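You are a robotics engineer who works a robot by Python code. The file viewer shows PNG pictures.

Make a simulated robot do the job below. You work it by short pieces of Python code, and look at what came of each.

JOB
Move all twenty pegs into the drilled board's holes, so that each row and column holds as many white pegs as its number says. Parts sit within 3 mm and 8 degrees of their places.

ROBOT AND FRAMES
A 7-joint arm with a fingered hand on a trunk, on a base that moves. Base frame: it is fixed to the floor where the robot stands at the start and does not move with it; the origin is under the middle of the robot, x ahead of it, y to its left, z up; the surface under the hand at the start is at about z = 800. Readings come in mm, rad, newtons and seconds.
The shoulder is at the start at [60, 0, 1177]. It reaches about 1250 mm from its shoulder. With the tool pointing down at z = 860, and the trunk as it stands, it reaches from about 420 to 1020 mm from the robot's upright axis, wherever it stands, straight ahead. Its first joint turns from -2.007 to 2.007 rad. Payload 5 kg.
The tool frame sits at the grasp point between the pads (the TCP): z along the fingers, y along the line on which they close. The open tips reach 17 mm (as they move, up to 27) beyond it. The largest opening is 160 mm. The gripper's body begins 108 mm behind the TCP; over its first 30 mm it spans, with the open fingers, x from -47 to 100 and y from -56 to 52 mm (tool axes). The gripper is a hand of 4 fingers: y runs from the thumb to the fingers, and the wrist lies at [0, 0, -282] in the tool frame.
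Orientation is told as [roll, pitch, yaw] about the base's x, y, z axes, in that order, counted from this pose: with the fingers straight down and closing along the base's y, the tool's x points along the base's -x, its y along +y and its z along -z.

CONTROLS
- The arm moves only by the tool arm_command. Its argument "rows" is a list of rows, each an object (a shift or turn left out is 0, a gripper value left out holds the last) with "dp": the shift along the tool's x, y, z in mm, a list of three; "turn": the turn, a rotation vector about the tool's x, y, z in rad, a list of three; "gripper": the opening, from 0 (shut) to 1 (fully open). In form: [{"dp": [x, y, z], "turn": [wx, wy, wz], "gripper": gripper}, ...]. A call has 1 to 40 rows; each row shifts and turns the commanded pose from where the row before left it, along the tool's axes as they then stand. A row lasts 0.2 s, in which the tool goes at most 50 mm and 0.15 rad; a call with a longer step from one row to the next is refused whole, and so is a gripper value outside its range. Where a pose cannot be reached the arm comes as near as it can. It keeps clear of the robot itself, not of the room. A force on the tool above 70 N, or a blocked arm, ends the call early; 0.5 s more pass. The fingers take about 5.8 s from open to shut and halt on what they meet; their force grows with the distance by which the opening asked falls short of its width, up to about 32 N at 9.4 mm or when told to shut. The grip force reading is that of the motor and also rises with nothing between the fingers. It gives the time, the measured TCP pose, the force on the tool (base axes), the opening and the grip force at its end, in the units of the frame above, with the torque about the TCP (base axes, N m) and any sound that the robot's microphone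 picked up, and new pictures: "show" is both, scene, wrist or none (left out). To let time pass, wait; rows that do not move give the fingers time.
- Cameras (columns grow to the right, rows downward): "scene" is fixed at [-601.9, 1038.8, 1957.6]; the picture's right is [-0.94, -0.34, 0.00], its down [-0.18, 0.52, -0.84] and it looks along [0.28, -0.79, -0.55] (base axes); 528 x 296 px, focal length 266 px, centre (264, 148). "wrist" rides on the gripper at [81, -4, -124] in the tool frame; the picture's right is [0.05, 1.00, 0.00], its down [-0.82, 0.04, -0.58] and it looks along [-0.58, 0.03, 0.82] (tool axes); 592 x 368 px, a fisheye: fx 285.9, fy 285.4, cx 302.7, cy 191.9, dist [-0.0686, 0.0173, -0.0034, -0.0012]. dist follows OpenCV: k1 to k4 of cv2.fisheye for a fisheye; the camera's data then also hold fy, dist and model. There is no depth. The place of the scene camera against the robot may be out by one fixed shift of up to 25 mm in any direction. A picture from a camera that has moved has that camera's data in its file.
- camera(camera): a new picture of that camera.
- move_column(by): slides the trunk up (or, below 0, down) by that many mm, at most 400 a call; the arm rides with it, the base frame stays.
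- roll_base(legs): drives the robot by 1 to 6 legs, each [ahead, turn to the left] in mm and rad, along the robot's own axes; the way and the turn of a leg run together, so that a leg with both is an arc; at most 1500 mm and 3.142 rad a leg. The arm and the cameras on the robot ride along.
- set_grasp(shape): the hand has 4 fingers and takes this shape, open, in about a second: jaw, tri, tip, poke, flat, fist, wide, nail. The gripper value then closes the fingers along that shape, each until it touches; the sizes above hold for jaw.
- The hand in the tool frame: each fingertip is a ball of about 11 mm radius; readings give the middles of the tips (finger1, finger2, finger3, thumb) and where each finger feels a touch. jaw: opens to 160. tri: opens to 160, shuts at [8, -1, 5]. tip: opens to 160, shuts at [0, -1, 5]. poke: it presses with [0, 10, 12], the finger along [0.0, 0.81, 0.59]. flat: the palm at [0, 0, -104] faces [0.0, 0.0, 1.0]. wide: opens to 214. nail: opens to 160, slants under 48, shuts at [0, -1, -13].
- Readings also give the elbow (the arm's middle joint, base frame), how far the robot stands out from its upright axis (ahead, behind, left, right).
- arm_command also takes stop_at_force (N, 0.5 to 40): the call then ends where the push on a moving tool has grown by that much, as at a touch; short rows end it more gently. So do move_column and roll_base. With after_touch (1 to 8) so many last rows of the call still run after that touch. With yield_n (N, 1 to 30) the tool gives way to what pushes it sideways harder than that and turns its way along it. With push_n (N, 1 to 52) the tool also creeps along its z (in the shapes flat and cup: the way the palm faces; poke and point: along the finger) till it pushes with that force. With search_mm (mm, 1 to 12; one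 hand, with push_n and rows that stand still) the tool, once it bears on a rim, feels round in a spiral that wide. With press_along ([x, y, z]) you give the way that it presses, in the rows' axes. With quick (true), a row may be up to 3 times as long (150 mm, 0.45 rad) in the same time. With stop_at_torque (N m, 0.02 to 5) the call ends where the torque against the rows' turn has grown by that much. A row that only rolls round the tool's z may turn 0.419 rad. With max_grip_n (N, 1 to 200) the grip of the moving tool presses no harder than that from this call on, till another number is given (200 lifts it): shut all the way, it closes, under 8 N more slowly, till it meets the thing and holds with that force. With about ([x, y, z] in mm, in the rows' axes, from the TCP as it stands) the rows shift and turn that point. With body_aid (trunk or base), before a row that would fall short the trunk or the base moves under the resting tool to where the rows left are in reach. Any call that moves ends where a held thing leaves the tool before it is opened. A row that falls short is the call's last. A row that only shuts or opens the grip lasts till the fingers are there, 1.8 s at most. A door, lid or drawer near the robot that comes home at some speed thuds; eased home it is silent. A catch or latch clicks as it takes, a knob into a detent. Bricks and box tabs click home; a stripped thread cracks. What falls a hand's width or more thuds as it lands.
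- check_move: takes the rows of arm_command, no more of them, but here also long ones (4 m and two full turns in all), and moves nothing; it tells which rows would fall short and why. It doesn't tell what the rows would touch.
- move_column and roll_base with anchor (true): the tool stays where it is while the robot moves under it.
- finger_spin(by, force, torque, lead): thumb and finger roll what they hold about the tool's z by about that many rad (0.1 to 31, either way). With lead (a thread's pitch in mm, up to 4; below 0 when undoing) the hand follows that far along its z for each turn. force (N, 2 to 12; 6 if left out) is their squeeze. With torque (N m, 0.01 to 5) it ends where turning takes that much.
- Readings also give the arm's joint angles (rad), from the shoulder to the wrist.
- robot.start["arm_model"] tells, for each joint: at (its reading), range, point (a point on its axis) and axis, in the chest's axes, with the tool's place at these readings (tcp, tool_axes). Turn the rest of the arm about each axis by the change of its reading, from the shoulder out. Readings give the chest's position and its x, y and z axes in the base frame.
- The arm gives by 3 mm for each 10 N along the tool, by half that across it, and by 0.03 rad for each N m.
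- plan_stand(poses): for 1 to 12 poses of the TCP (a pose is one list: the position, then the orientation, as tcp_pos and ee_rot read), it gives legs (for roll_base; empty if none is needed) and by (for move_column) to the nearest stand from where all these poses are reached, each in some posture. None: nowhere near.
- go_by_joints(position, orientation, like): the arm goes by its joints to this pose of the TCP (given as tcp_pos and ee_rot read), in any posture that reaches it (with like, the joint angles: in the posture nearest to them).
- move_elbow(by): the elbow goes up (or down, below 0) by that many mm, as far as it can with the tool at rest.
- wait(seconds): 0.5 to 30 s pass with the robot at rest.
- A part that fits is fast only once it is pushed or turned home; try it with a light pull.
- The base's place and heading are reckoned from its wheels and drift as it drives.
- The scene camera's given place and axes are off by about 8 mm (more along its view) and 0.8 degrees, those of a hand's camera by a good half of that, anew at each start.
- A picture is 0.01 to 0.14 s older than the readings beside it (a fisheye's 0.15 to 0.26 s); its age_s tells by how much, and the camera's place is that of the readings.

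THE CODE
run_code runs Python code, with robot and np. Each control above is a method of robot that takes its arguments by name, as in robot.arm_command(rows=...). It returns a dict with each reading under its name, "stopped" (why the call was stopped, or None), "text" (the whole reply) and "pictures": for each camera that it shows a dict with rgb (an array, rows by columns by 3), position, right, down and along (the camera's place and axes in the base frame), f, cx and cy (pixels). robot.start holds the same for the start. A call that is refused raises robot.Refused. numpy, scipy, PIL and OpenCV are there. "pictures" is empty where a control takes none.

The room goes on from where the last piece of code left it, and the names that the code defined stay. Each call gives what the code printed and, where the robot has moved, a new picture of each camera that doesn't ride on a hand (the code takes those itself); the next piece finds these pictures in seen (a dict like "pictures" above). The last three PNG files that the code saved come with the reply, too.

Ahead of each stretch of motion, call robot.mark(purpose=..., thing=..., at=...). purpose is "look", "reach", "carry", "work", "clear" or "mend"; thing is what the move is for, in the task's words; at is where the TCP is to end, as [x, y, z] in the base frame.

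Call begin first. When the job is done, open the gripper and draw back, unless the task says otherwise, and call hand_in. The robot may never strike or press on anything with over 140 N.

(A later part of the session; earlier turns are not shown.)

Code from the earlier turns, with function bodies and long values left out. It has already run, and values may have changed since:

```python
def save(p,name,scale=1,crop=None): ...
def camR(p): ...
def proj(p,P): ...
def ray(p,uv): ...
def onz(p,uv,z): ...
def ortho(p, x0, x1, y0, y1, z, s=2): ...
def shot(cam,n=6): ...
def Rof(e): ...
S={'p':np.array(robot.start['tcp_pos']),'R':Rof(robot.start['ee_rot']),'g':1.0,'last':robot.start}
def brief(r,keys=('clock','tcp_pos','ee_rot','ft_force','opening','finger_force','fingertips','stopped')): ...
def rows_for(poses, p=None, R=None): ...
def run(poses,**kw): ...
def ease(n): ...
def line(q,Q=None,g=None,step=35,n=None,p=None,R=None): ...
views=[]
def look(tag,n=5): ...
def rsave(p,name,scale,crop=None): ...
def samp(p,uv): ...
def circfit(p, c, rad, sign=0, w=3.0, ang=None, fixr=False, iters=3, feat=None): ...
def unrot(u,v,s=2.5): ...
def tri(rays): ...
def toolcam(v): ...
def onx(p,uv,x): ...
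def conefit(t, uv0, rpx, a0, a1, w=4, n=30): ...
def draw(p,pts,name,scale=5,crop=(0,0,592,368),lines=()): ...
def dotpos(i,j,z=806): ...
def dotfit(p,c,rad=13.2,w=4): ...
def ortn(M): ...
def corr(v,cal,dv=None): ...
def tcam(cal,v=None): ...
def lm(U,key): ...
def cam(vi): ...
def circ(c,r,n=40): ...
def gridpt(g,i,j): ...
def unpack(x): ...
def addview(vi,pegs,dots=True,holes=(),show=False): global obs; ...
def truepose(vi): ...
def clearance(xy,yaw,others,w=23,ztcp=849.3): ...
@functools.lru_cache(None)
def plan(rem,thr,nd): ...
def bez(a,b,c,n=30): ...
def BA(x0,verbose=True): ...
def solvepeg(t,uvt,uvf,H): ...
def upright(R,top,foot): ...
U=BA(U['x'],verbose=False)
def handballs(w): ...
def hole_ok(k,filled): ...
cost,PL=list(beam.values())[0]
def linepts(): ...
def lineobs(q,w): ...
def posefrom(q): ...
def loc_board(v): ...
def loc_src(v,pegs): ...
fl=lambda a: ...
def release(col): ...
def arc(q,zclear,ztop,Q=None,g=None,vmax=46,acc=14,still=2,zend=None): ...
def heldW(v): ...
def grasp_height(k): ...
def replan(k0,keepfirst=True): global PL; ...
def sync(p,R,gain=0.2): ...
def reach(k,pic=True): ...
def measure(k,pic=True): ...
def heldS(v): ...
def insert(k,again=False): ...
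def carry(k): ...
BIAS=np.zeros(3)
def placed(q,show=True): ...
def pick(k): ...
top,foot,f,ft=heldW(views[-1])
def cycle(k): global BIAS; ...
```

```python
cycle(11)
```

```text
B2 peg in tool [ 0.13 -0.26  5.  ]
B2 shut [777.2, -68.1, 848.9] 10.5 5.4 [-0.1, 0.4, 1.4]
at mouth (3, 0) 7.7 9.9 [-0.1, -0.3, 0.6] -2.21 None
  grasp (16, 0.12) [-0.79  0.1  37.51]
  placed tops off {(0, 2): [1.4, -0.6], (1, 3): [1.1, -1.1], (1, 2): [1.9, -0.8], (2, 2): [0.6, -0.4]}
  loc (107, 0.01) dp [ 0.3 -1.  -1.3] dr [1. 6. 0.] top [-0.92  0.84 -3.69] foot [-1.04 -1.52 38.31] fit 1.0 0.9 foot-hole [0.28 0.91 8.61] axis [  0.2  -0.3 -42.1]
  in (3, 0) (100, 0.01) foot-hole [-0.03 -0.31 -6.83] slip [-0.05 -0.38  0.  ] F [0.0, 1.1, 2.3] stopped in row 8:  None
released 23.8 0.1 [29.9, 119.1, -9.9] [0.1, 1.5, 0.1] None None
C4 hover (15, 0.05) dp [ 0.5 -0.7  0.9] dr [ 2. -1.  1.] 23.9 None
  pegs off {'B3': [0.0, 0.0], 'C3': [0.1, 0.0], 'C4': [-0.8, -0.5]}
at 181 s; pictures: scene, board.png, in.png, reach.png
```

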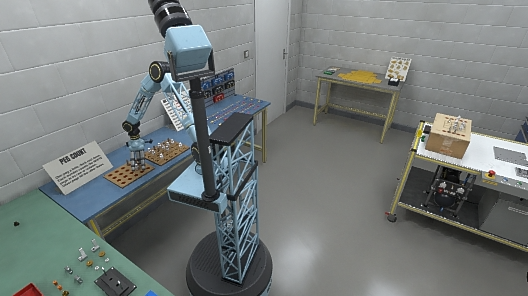

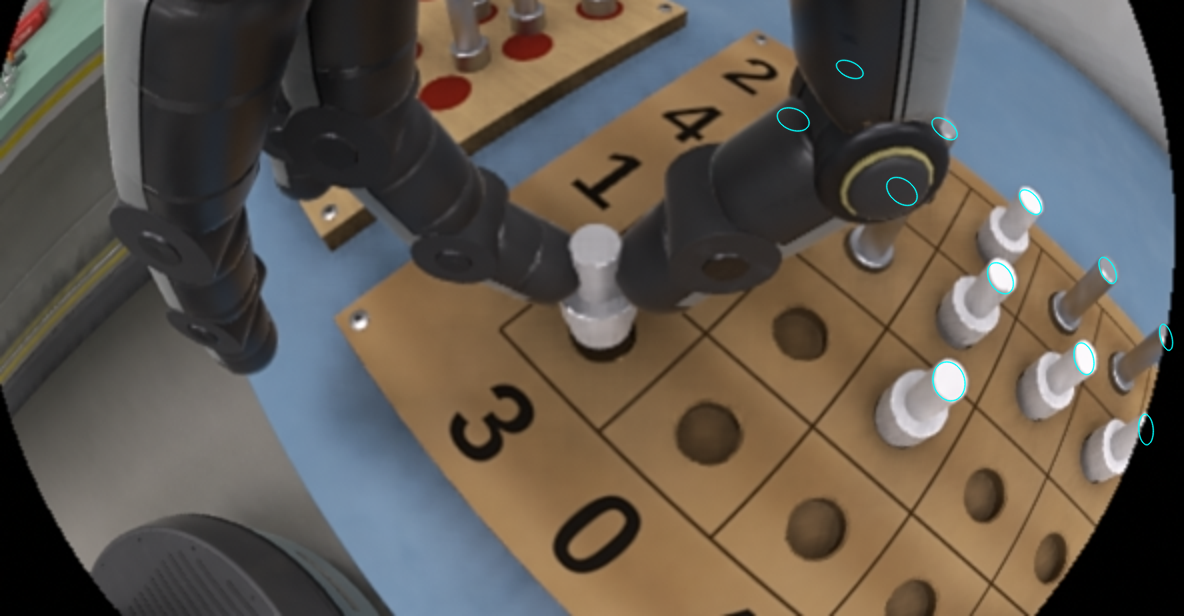

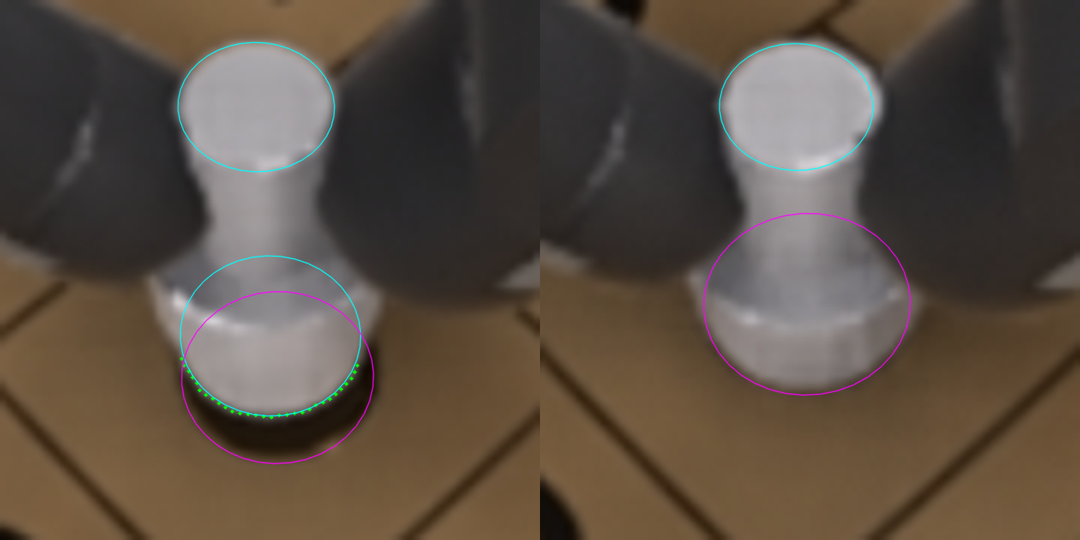

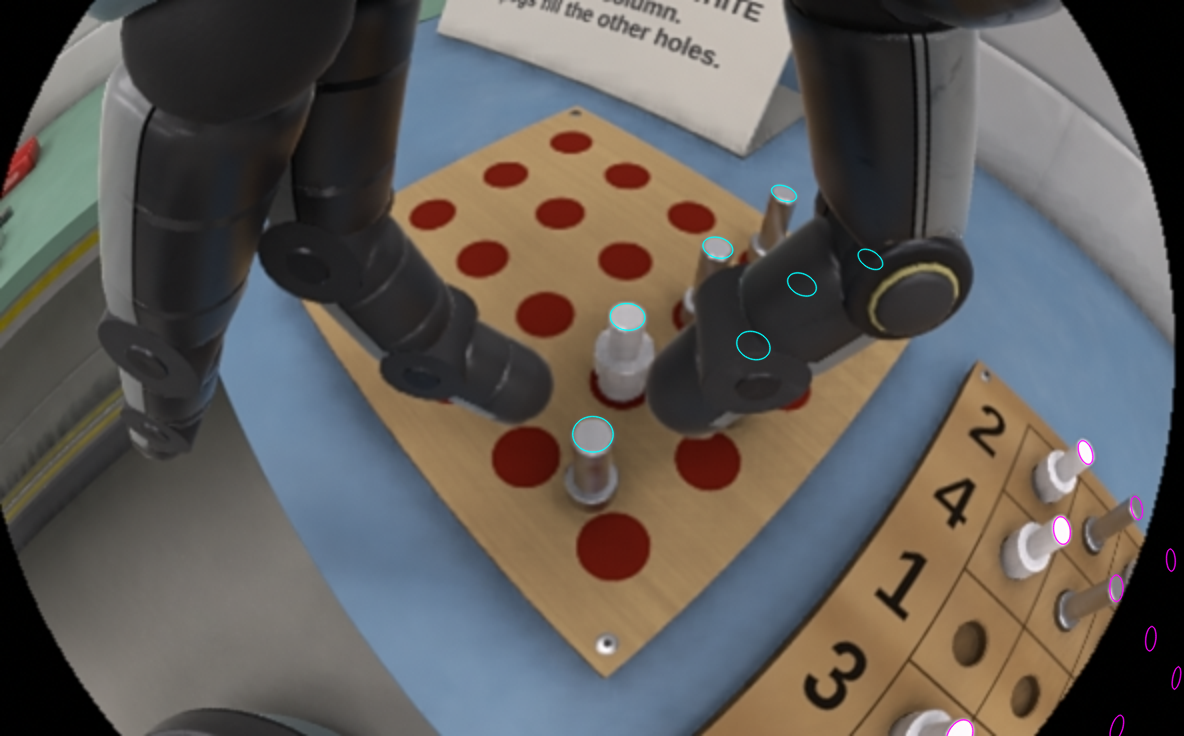

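```python
cycle(12)
```

```text
C4 peg in tool [ 0.48 -1.64  5.  ]
C4 shut [681.7, -120.9, 850.1] 9.7 10.3 [-0.2, 0.6, 0.3]
at mouth (2, 4) 9.2 10.1 [0.7, -0.3, 0.7] -2.484 None
  grasp (12, 0.03) [-0.38 -1.23 38.44]
  placed tops off {(0, 2): [1.3, 1.2], (1, 3): [1.0, 0.5], (1, 2): [1.9, 1.1], (3, 4): [0.1, 0.7]}
  ring [-0.29 -0.81 27.74] 0.81 -> [-0.23 -1.43 39.24]
  loc (86, 0.04) dp [-1.4  0.6 -1.4] dr [ 3.  1. -3.] top [-0.44  0.92 -4.76] foot [-0.61 -1.62 39.24] fit 0.9 0.6 foot-hole [-1.61  2.    8.01] axis [  0.4  -0.5 -44.1]
  in (2, 4) (79, 0.01) foot-hole [ 1.29  0.06 -8.74] slip [-0.16 -0.27  0.  ] F [-0.2, 0.1, 1.4] stopped in row 9:  None
released 24.0 0.0 [30.0, 120.3, -10.0] [-0.5, 0.2, 0.9] None None
C3 hover (18, 0.09) dp [-1.7  1.6  0.4] dr [ 2. -1.  0.] 24.0 None
  pegs off {'A2': [-0.1, -0.2], 'B3': [0.2, 0.2], 'B4': [-0.2, 0.1], 'C3': [-0.0, -0.1]}
at 194 s; pictures: scene, board.png, in.png, reach.png
```

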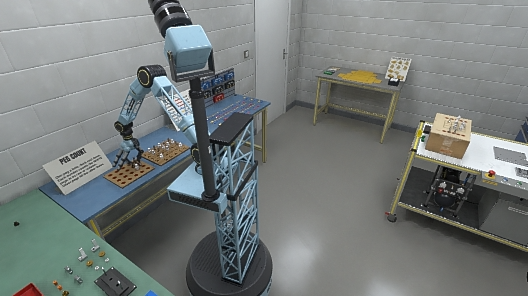

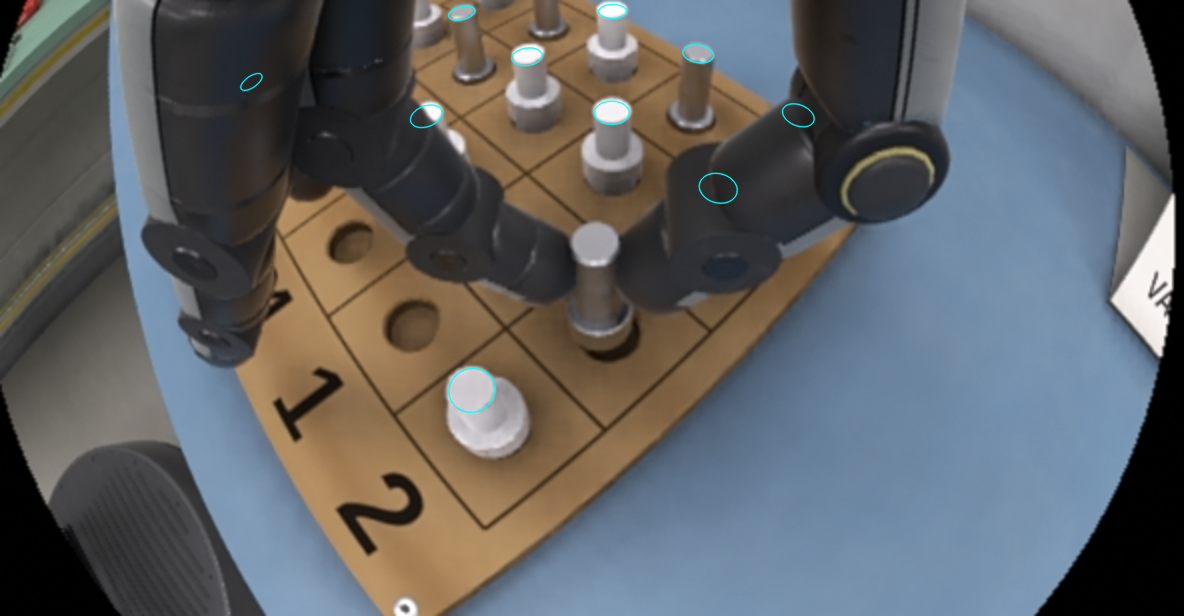

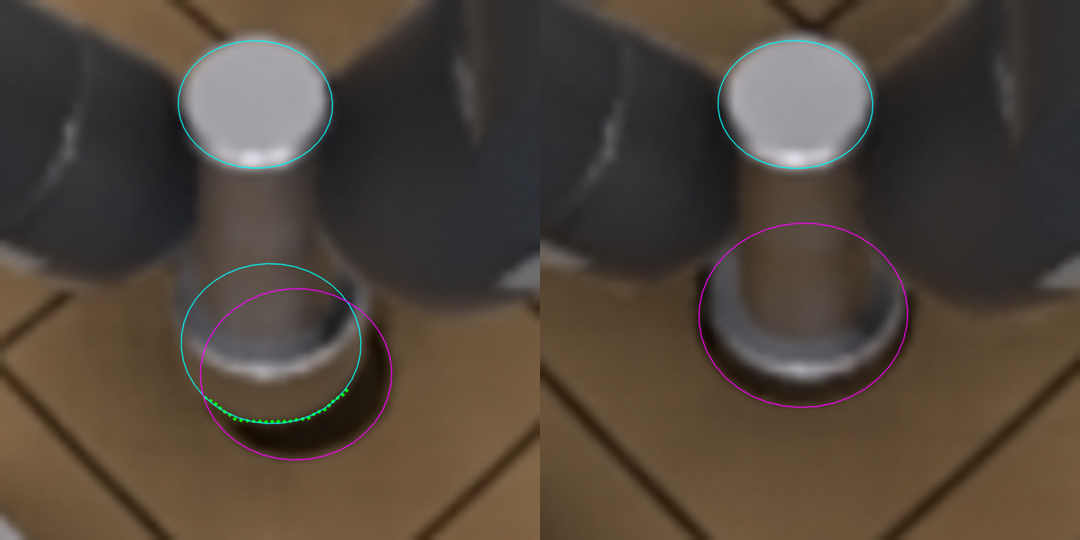

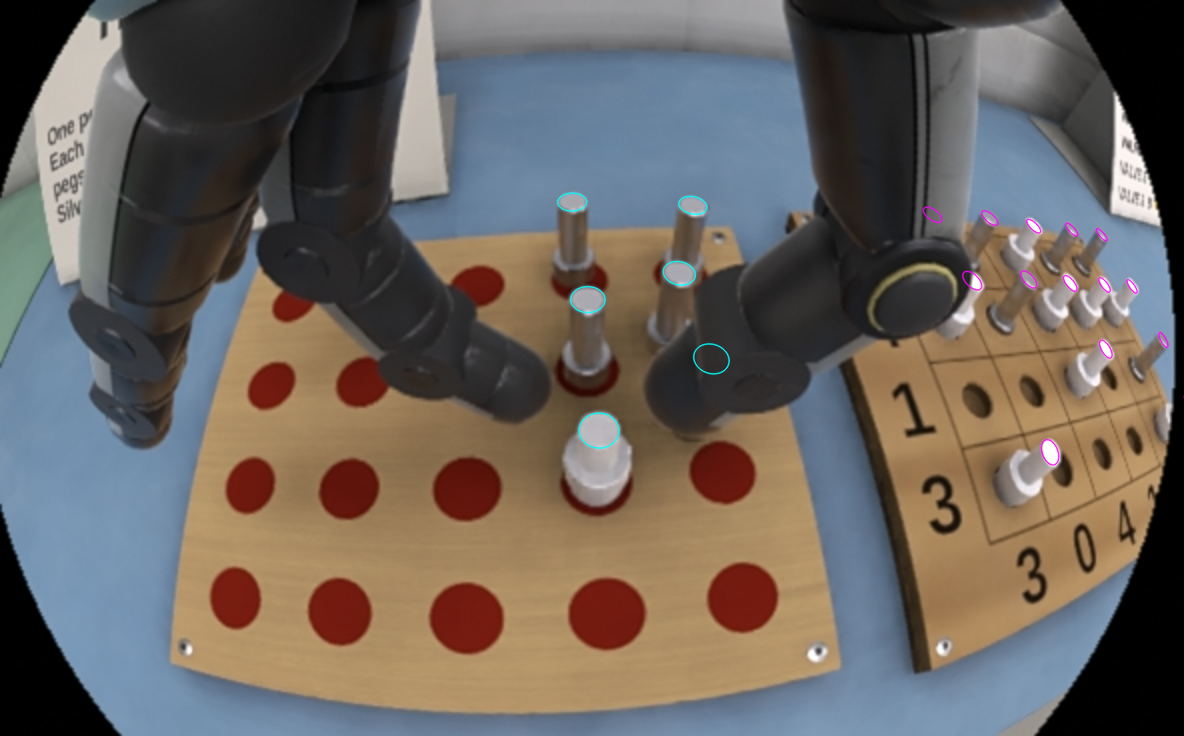

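```python
cycle(13)
```

```text
C3 peg in tool [ 0.79 -0.43  5.  ]
C3 shut [728.4, -105.3, 847.9] 11.7 6.3 [-0.1, 0.3, 2.3]
at mouth (3, 2) 9.0 10.4 [0.2, 0.1, 0.3] -2.339 None
  grasp (15, 0.09) [ 1.1  -0.62 37.  ]
  placed tops off {(0, 0): [1.9, 0.7], (1, 4): [1.2, -0.9], (0, 4): [0.4, -0.3], (3, 4): [0.2, -0.6], (2, 4): [1.1, -0.4]}
  loc (130, 0.03) dp [-0.  -2.   0.4] dr [ 2.  3. -0.] top [ 1.12  1.85 -4.2 ] foot [ 1.54 -0.88 37.8 ] fit 1.0 0.88 foot-hole [-2.44 -0.85 10.87] axis [  0.1  -0.9 -42.1]
  in (3, 2) (137, 0.02) foot-hole [ 0.66  0.48 -6.63] slip [ 0.34 -0.59  0.  ] F [-0.4, -0.5, 2.0] stopped in row 7:  None
released 23.2 0.1 [29.8, 119.8, -10.7] [0.1, 0.0, -1.1] None None
B5 hover (15, 0.06) dp [0.2 0.9 1.6] dr [ 2. -2.  3.] 23.3 None
  pegs off {'B5': [-0.0, -0.3]}
at 206 s; pictures: scene, board.png, in.png, reach.png
```

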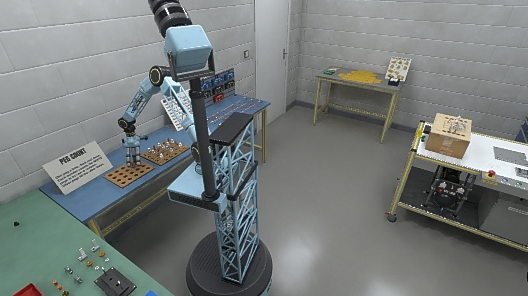

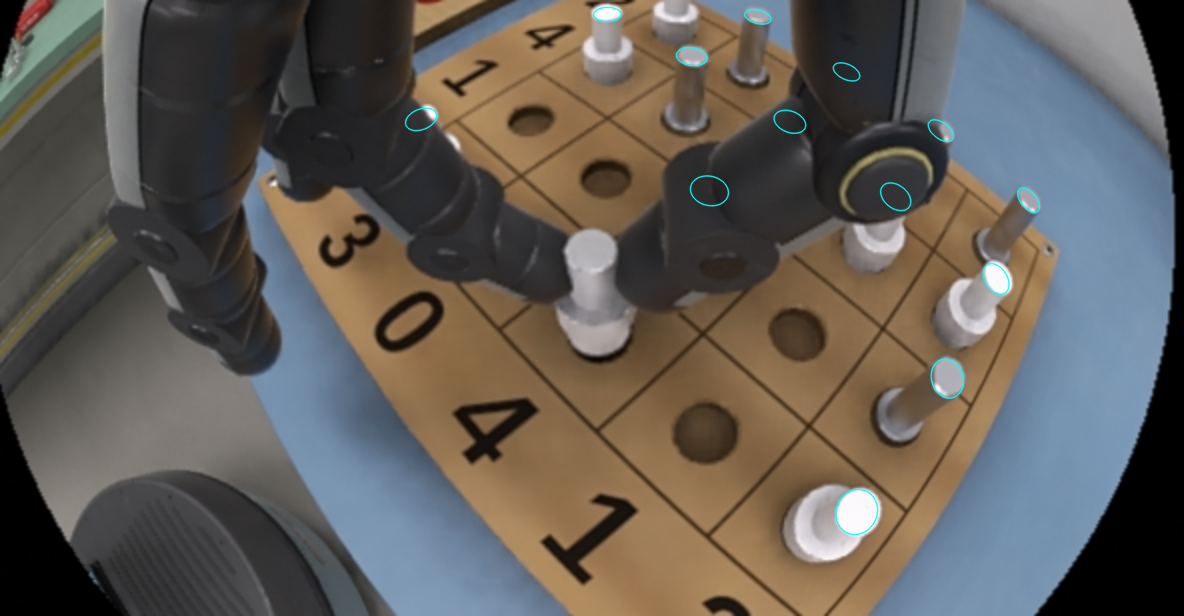

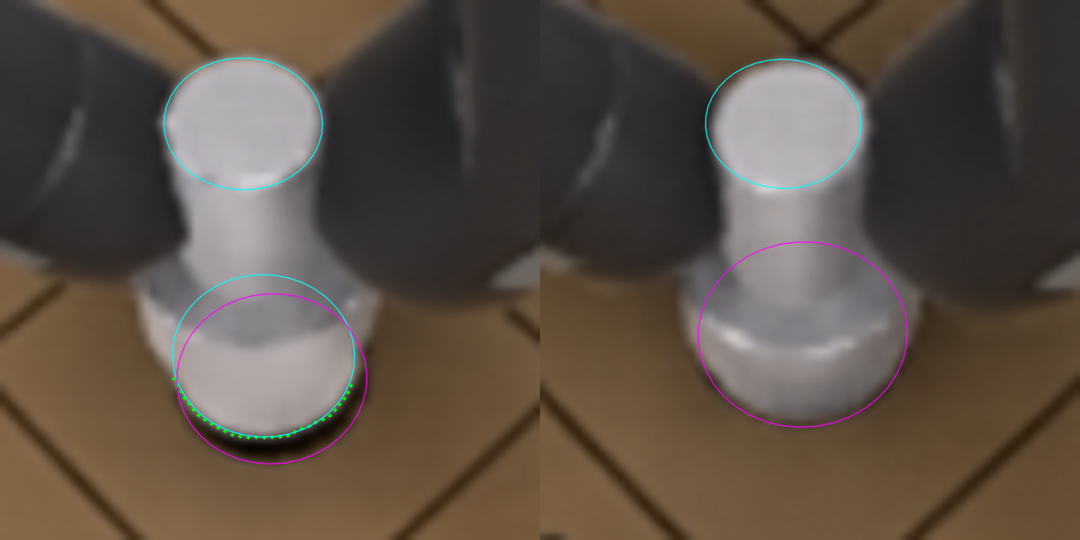

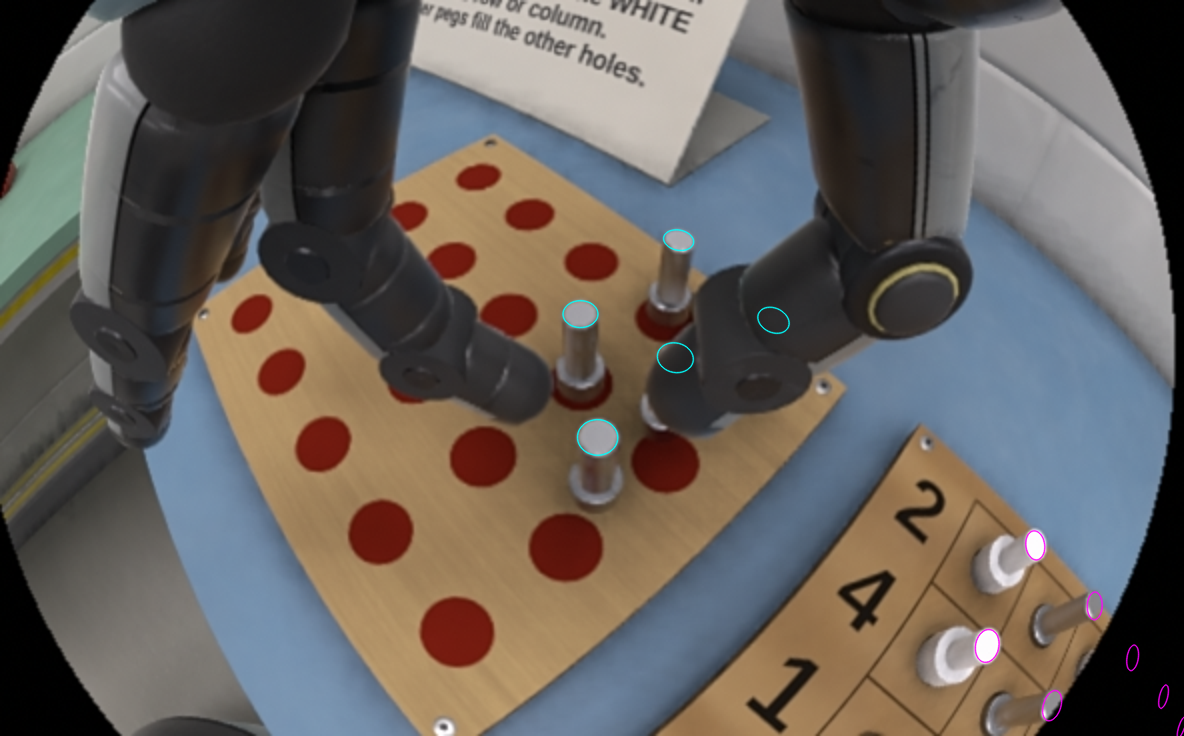

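```python
cycle(14)
```

```text
B5 peg in tool [ 0.84 -0.81  4.99]
B5 shut [741.5, -148.0, 851.6] 8.3 9.6 [-0.7, -0.5, 0.5]
at mouth (2, 3) 8.3 9.7 [0.0, 0.1, -0.3] -2.405 None
  grasp (12, 0.05) [ 0.82 -0.36 39.47]
  placed tops off {(0, 0): [1.5, 1.2], (0, 2): [1.3, 1.0], (1, 4): [1.0, -0.5], (1, 2): [1.7, 0.6], (1, 0): [1.1, 1.5], (0, 1): [1.9, 1.3], (3, 4): [-0.3, -0.1], (1, 1): [1.1, 0.8], (2, 4): [0.5, -0.3], (3, 2): [0.5, 1.4]}
  ring [ 0.29 -0.77 28.77] 0.89 -> [ 0.4  -1.26 40.27]
  loc (123, 0.04) dp [ 0.4  0.4 -1.6] dr [-2. -3. -3.] top [-0.02  0.62 -3.73] foot [-0.06 -1.33 40.27] fit 1.0 0.62 foot-hole [-0.34  1.62  6.86] axis [  0.1  -0.3 -44. ]
  in (2, 3) (114, 0.04) foot-hole [ 0.48 -0.26 -8.48] slip [-0.32  0.27  0.  ] F [-0.4, -0.2, 2.4] stopped in row 9:  None
released 23.0 0.1 [30.1, 123.2, -13.7] [-0.3, 0.0, 0.1] None None
A3 hover (17, 0.07) dp [-1.9  1.9  0.4] dr [-2. -4.  3.] 23.0 None
  pegs off {'A3': [-0.3, -0.3]}
at 219 s; pictures: scene, board.png, in.png, reach.png
```

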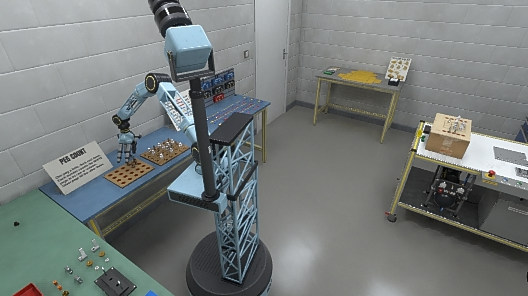

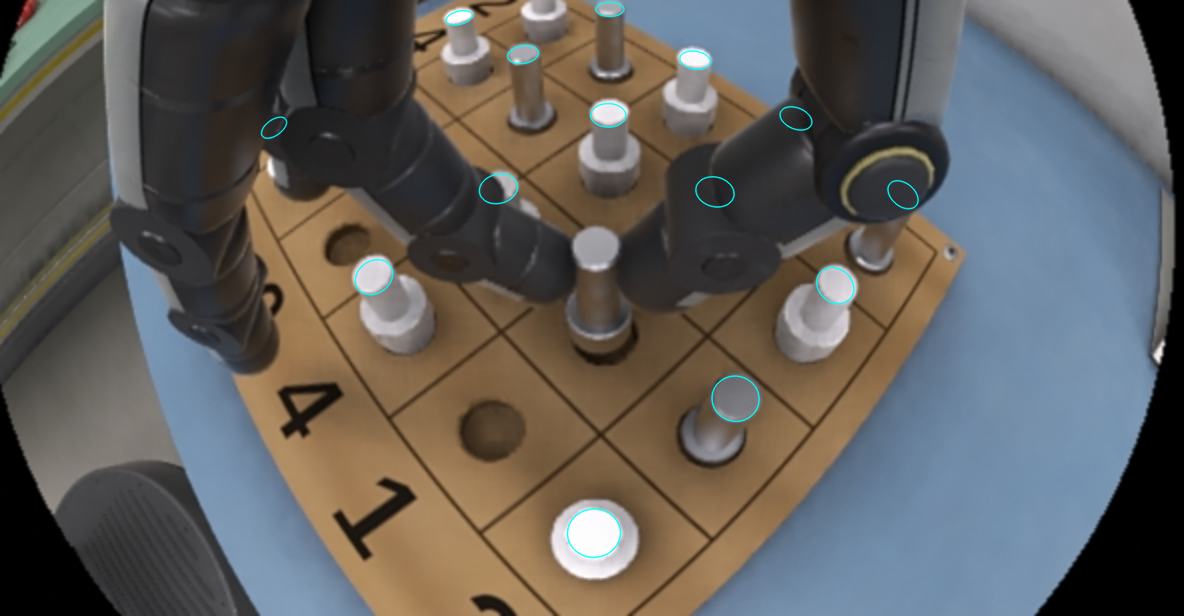

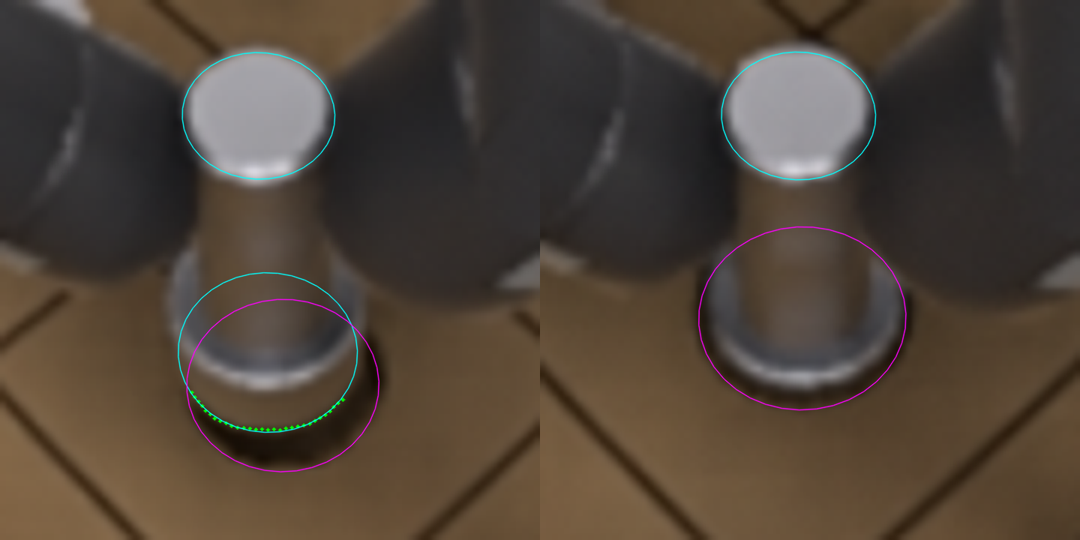

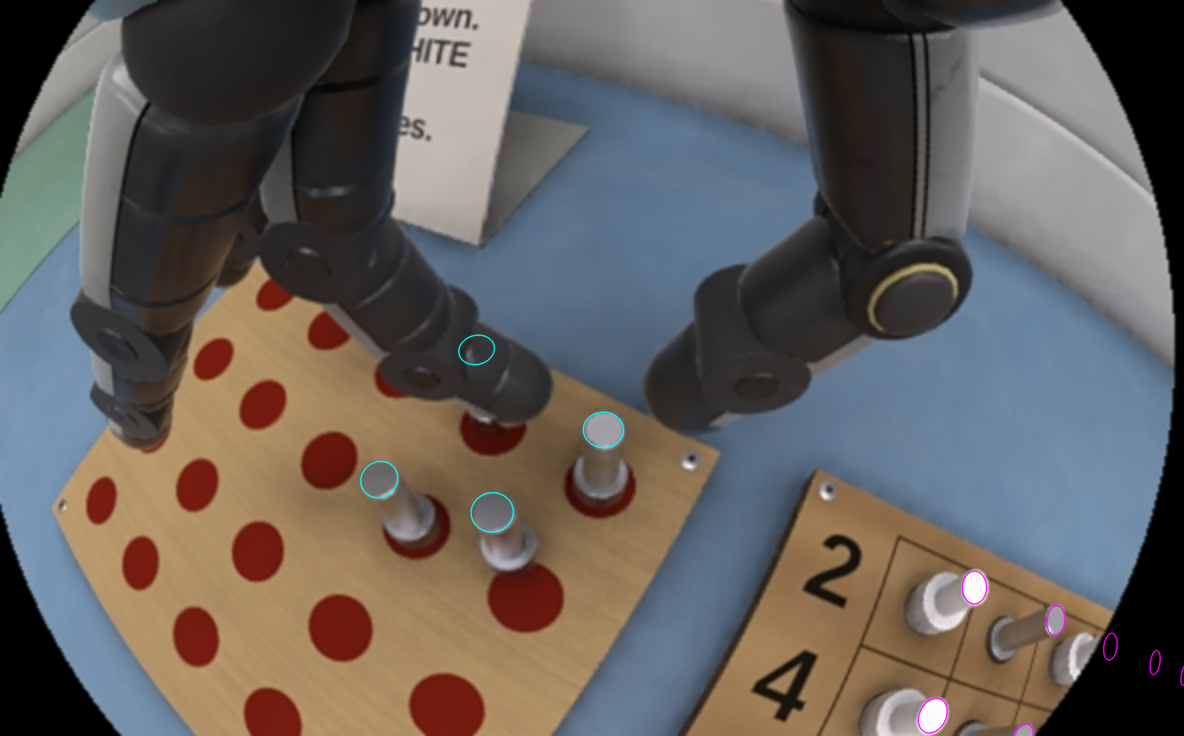

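```python
PRE=np.array([0,0.8,0.7]); cycle(15)
```

```text
A3 peg in tool [0.67 1.03 5.  ]
A3 shut [816.4, -174.9, 850.7] 8.5 9.9 [0.4, -0.2, 0.9]
at mouth (2, 1) 8.5 10.4 [0.0, 0.1, -0.2] -2.281 None
  grasp (12, 0.07) [ 0.75  1.36 39.35]
  placed tops off {(0, 0): [1.1, 0.1], (1, 4): [0.7, -1.3], (1, 3): [0.8, -0.8], (1, 2): [1.5, -0.3], (0, 3): [0.5, -0.5], (1, 0): [0.7, 0.6], (2, 2): [0.4, 0.2], (3, 0): [-0.2, 0.7], (3, 2): [0.2, 0.6], (2, 3): [0.3, -0.7]}
  ring [ 0.21 -0.78 28.65] 0.97 -> [ 0.31 -0.99 40.15]
  loc (130, 0.01) dp [ 2.4 -2.  -0.7] dr [ 6. -2. -2.] top [-0.06 -0.18 -3.85] foot [-0.11 -0.91 40.15] fit 1.0 0.75 foot-hole [ 1.89 -0.39  8.54] axis [ -0.5   1.1 -44. ]
  in (2, 1) (122, 0.03) foot-hole [-0.09  0.5  -8.62] slip [-0.2   0.18  0.  ] F [0.0, -0.2, 0.4] stopped in row 10: None
released 22.9 0.0 [30.1, 121.8, -12.0] [0.1, 0.0, 0.2] None None
B4 hover (14, 0.05) dp [-2.   1.7  1.2] dr [-2. -4.  7.] 22.9 None
  pegs off {'B4': [-0.1, -0.7]}
at 231 s; pictures: scene, board.png, in.png, reach.png
```

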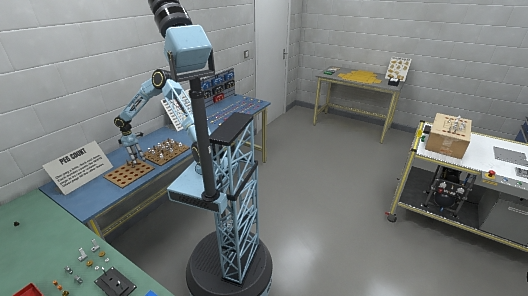

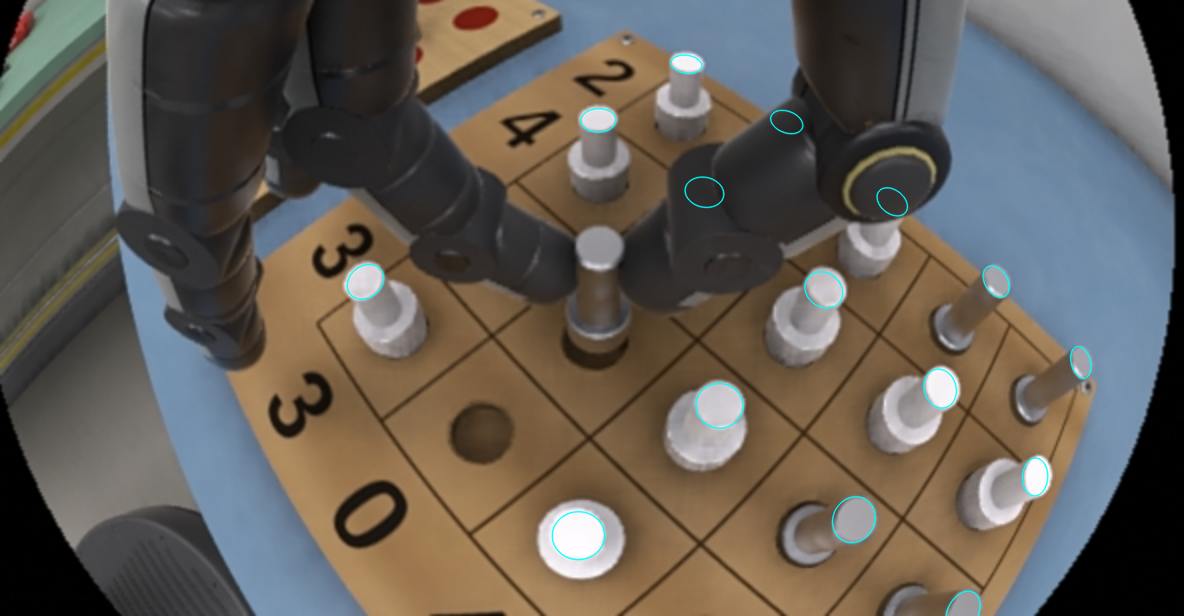

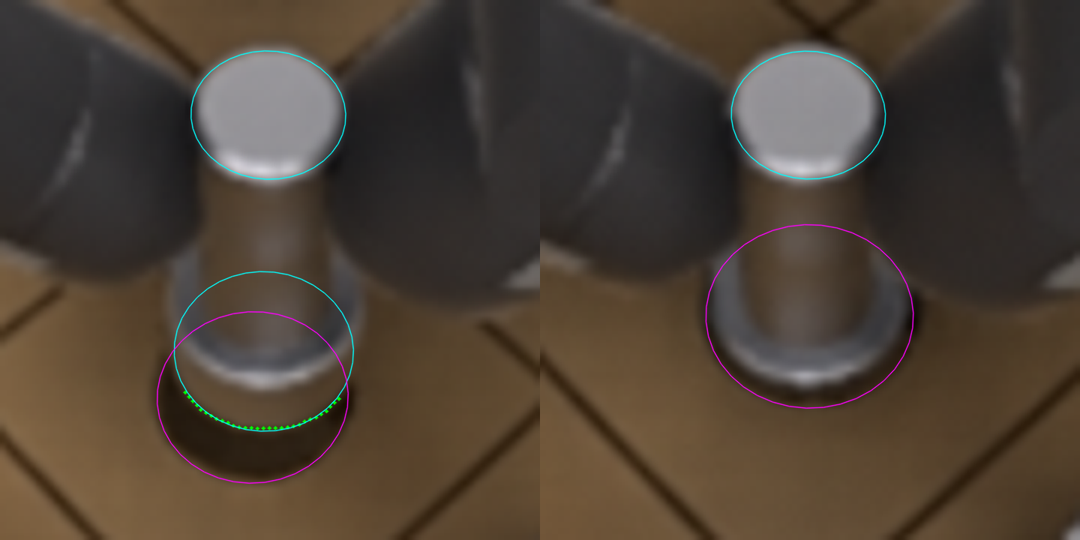

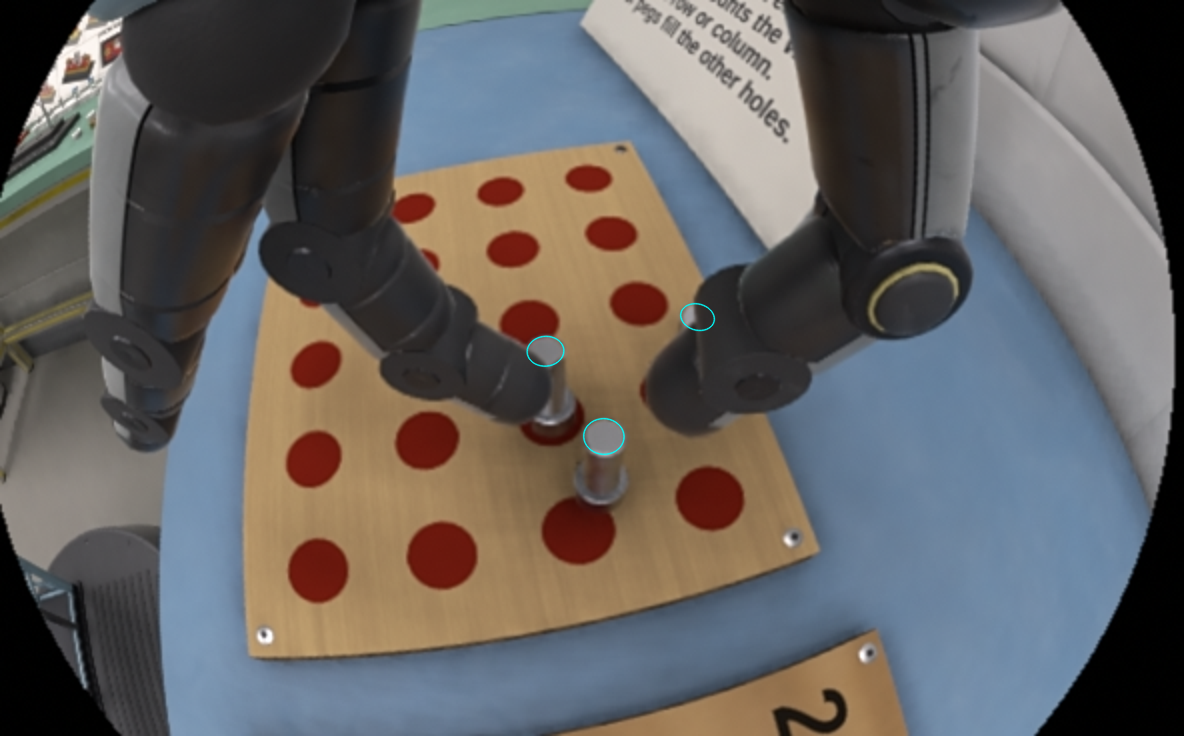

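```python
PRE=np.array([-.5,1.1,0.7]); cycle(16)
```

```text
B4 peg in tool [0.33 0.8  5.  ]
B4 shut [780.0, -152.5, 850.5] 8.2 9.6 [0.0, -0.7, -0.2]
at mouth (2, 0) 8.2 10.4 [-0.3, 0.0, -0.6] -2.213 None
  grasp (14, 0.06) [ 0.34  1.26 38.59]
  placed tops off {(0, 2): [1.0, -0.3], (1, 3): [0.6, -1.1], (1, 2): [1.3, -0.6], (0, 3): [0.5, -0.8], (2, 2): [0.1, -0.2], (1, 1): [0.4, -0.6], (3, 0): [-0.3, 0.4], (2, 1): [-0.2, -0.3]}
  ring [-0.14 -1.04 27.89] 0.97 -> [-0.08 -1.34 39.39]
  loc (109, 0.01) dp [ 0.7 -1.8 -0.8] dr [-0.  0.  1.] top [-0.3  -0.21 -4.61] foot [-0.4  -1.34 39.39] fit 1.0 0.77 foot-hole [ 0.07 -0.33  9.26] axis [ -0.4   0.6 -44. ]
  in (2, 0) (100, 0.03) foot-hole [ 0.7   0.54 -8.47] slip [-0.27  0.41  0.  ] F [-0.3, 0.1, 2.5] stopped in row 9:  None
released 22.5 0.1 [30.4, 122.8, -14.3] [0.5, 0.2, 0.1] None None
B3 hover (16, 0.06) dp [-0.   1.1  1.8] dr [-3.  5.  2.] 22.5 None
  pegs off {'B3': [-0.4, 0.0]}
at 242 s; pictures: scene, board.png, in.png, reach.png
```

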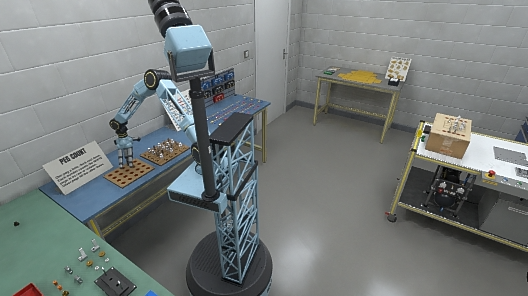

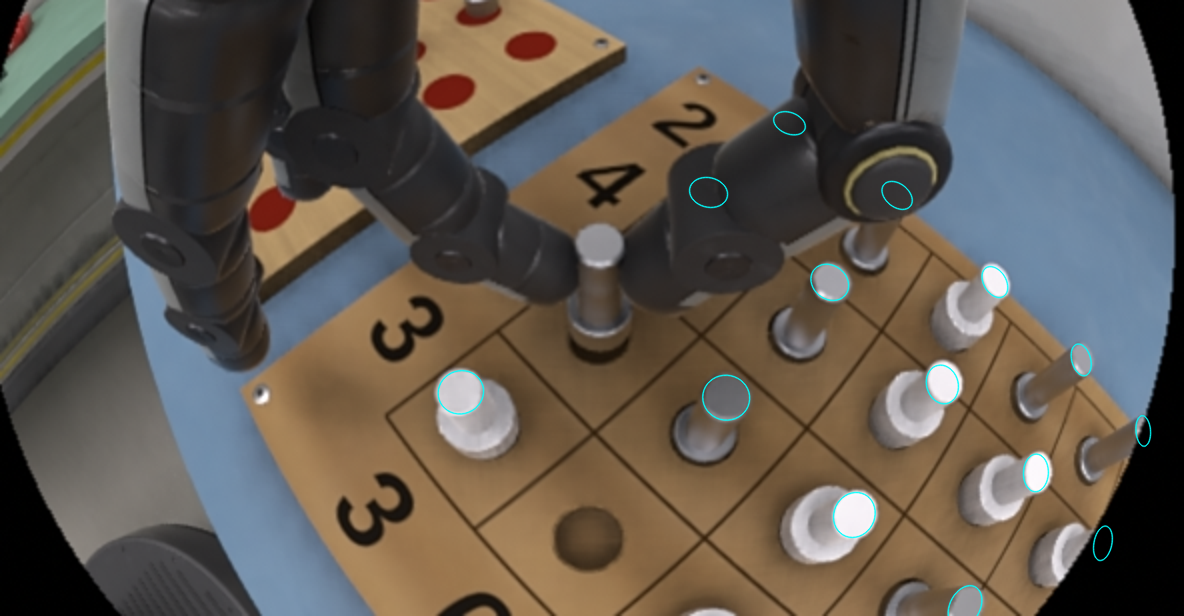

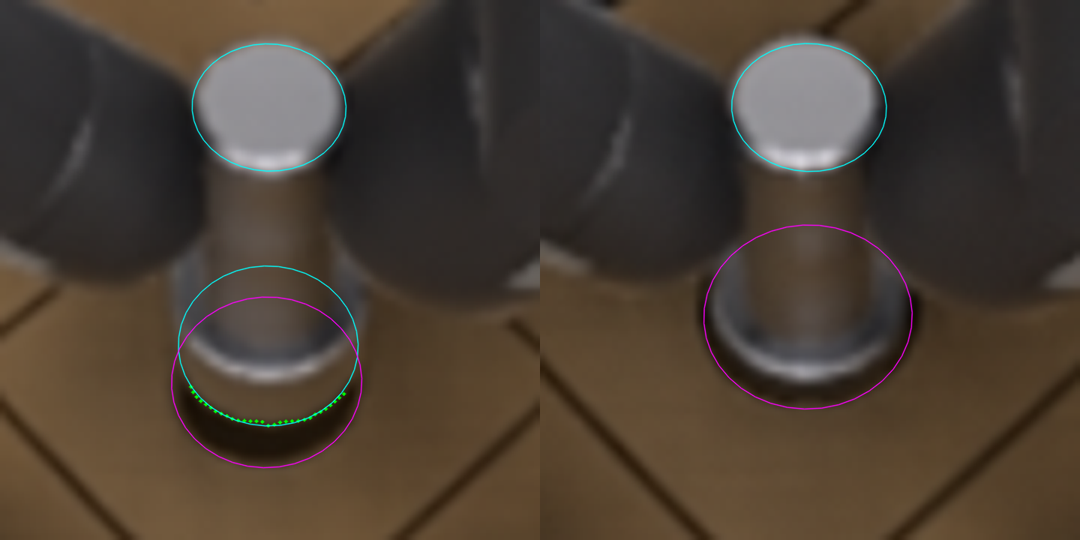

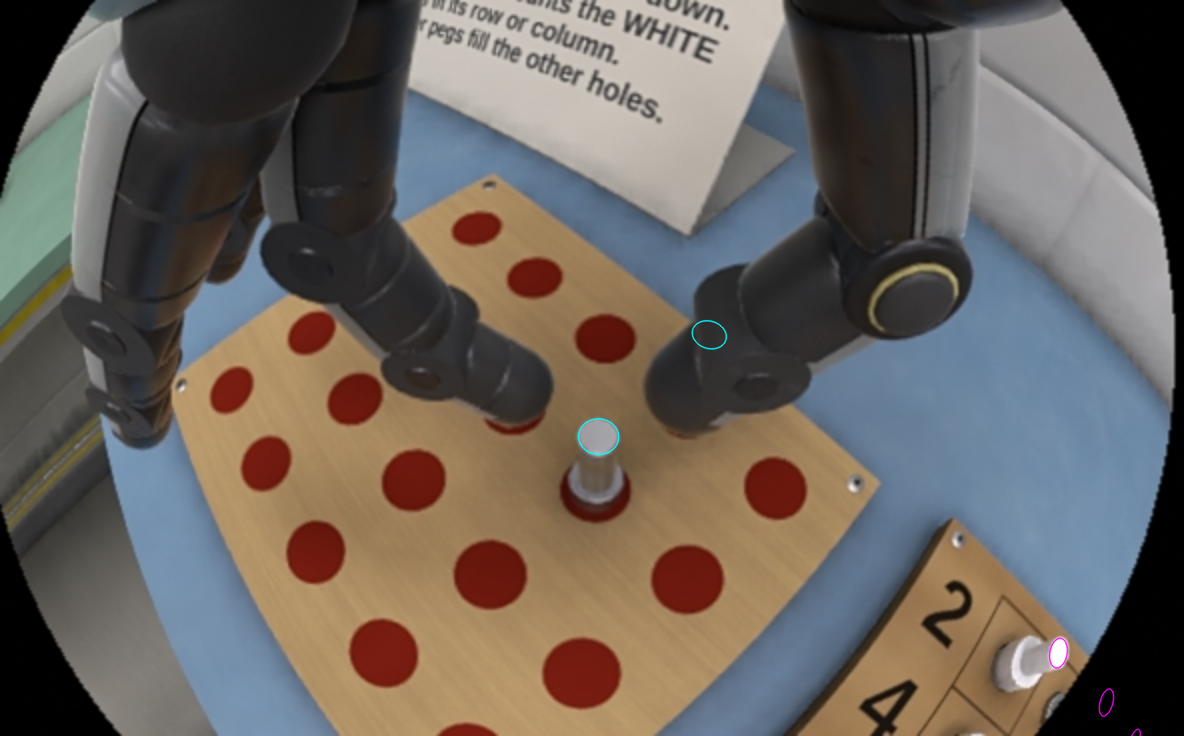

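```python
cycle(17)
```

```text
B3 peg in tool [-0.21  1.33  5.  ]
B3 shut [776.8, -117.1, 848.6] 9.5 10.0 [-0.4, -0.6, 0.3]
at mouth (3, 3) 9.5 10.0 [0.0, 0.4, 0.0] -2.407 None
  grasp (12, 0.05) [-0.03  1.   37.28]
  placed tops off {(0, 0): [1.8, 1.1], (0, 2): [1.8, 0.6], (1, 2): [2.4, 0.6], (2, 2): [1.1, 0.9], (3, 4): [0.2, -0.1], (2, 4): [0.7, 0.1], (2, 1): [0.7, 0.8]}
  ring [-0.52 -1.31 26.58] 0.89 -> [-0.45 -1.54 38.08]
  loc (90, 0.01) dp [-1.4 -3.3 -4.8] dr [-1.  1. -4.] top [-0.71 -0.65 -5.92] foot [-0.81 -1.29 38.08] fit 1.0 0.69 foot-hole [-1.65 -1.61  6.52] axis [ -0.6   0.9 -44. ]
  in (3, 3) (84, 0.01) foot-hole [ 0.73  0.95 -8.53] slip [-0.43  0.03  0.  ] F [0.4, -0.7, 0.6] stopped in row 10: None
released 23.4 0.2 [30.5, 119.6, -10.6] [-0.8, 0.7, -0.3] None None
A2 hover (15, 0.06) dp [-0.5  1.3  1.4] dr [ 0.  6. -1.] 23.4 None
  pegs off {'A2': [-0.0, -0.4]}
at 255 s; pictures: scene, board.png, in.png, reach.png
```

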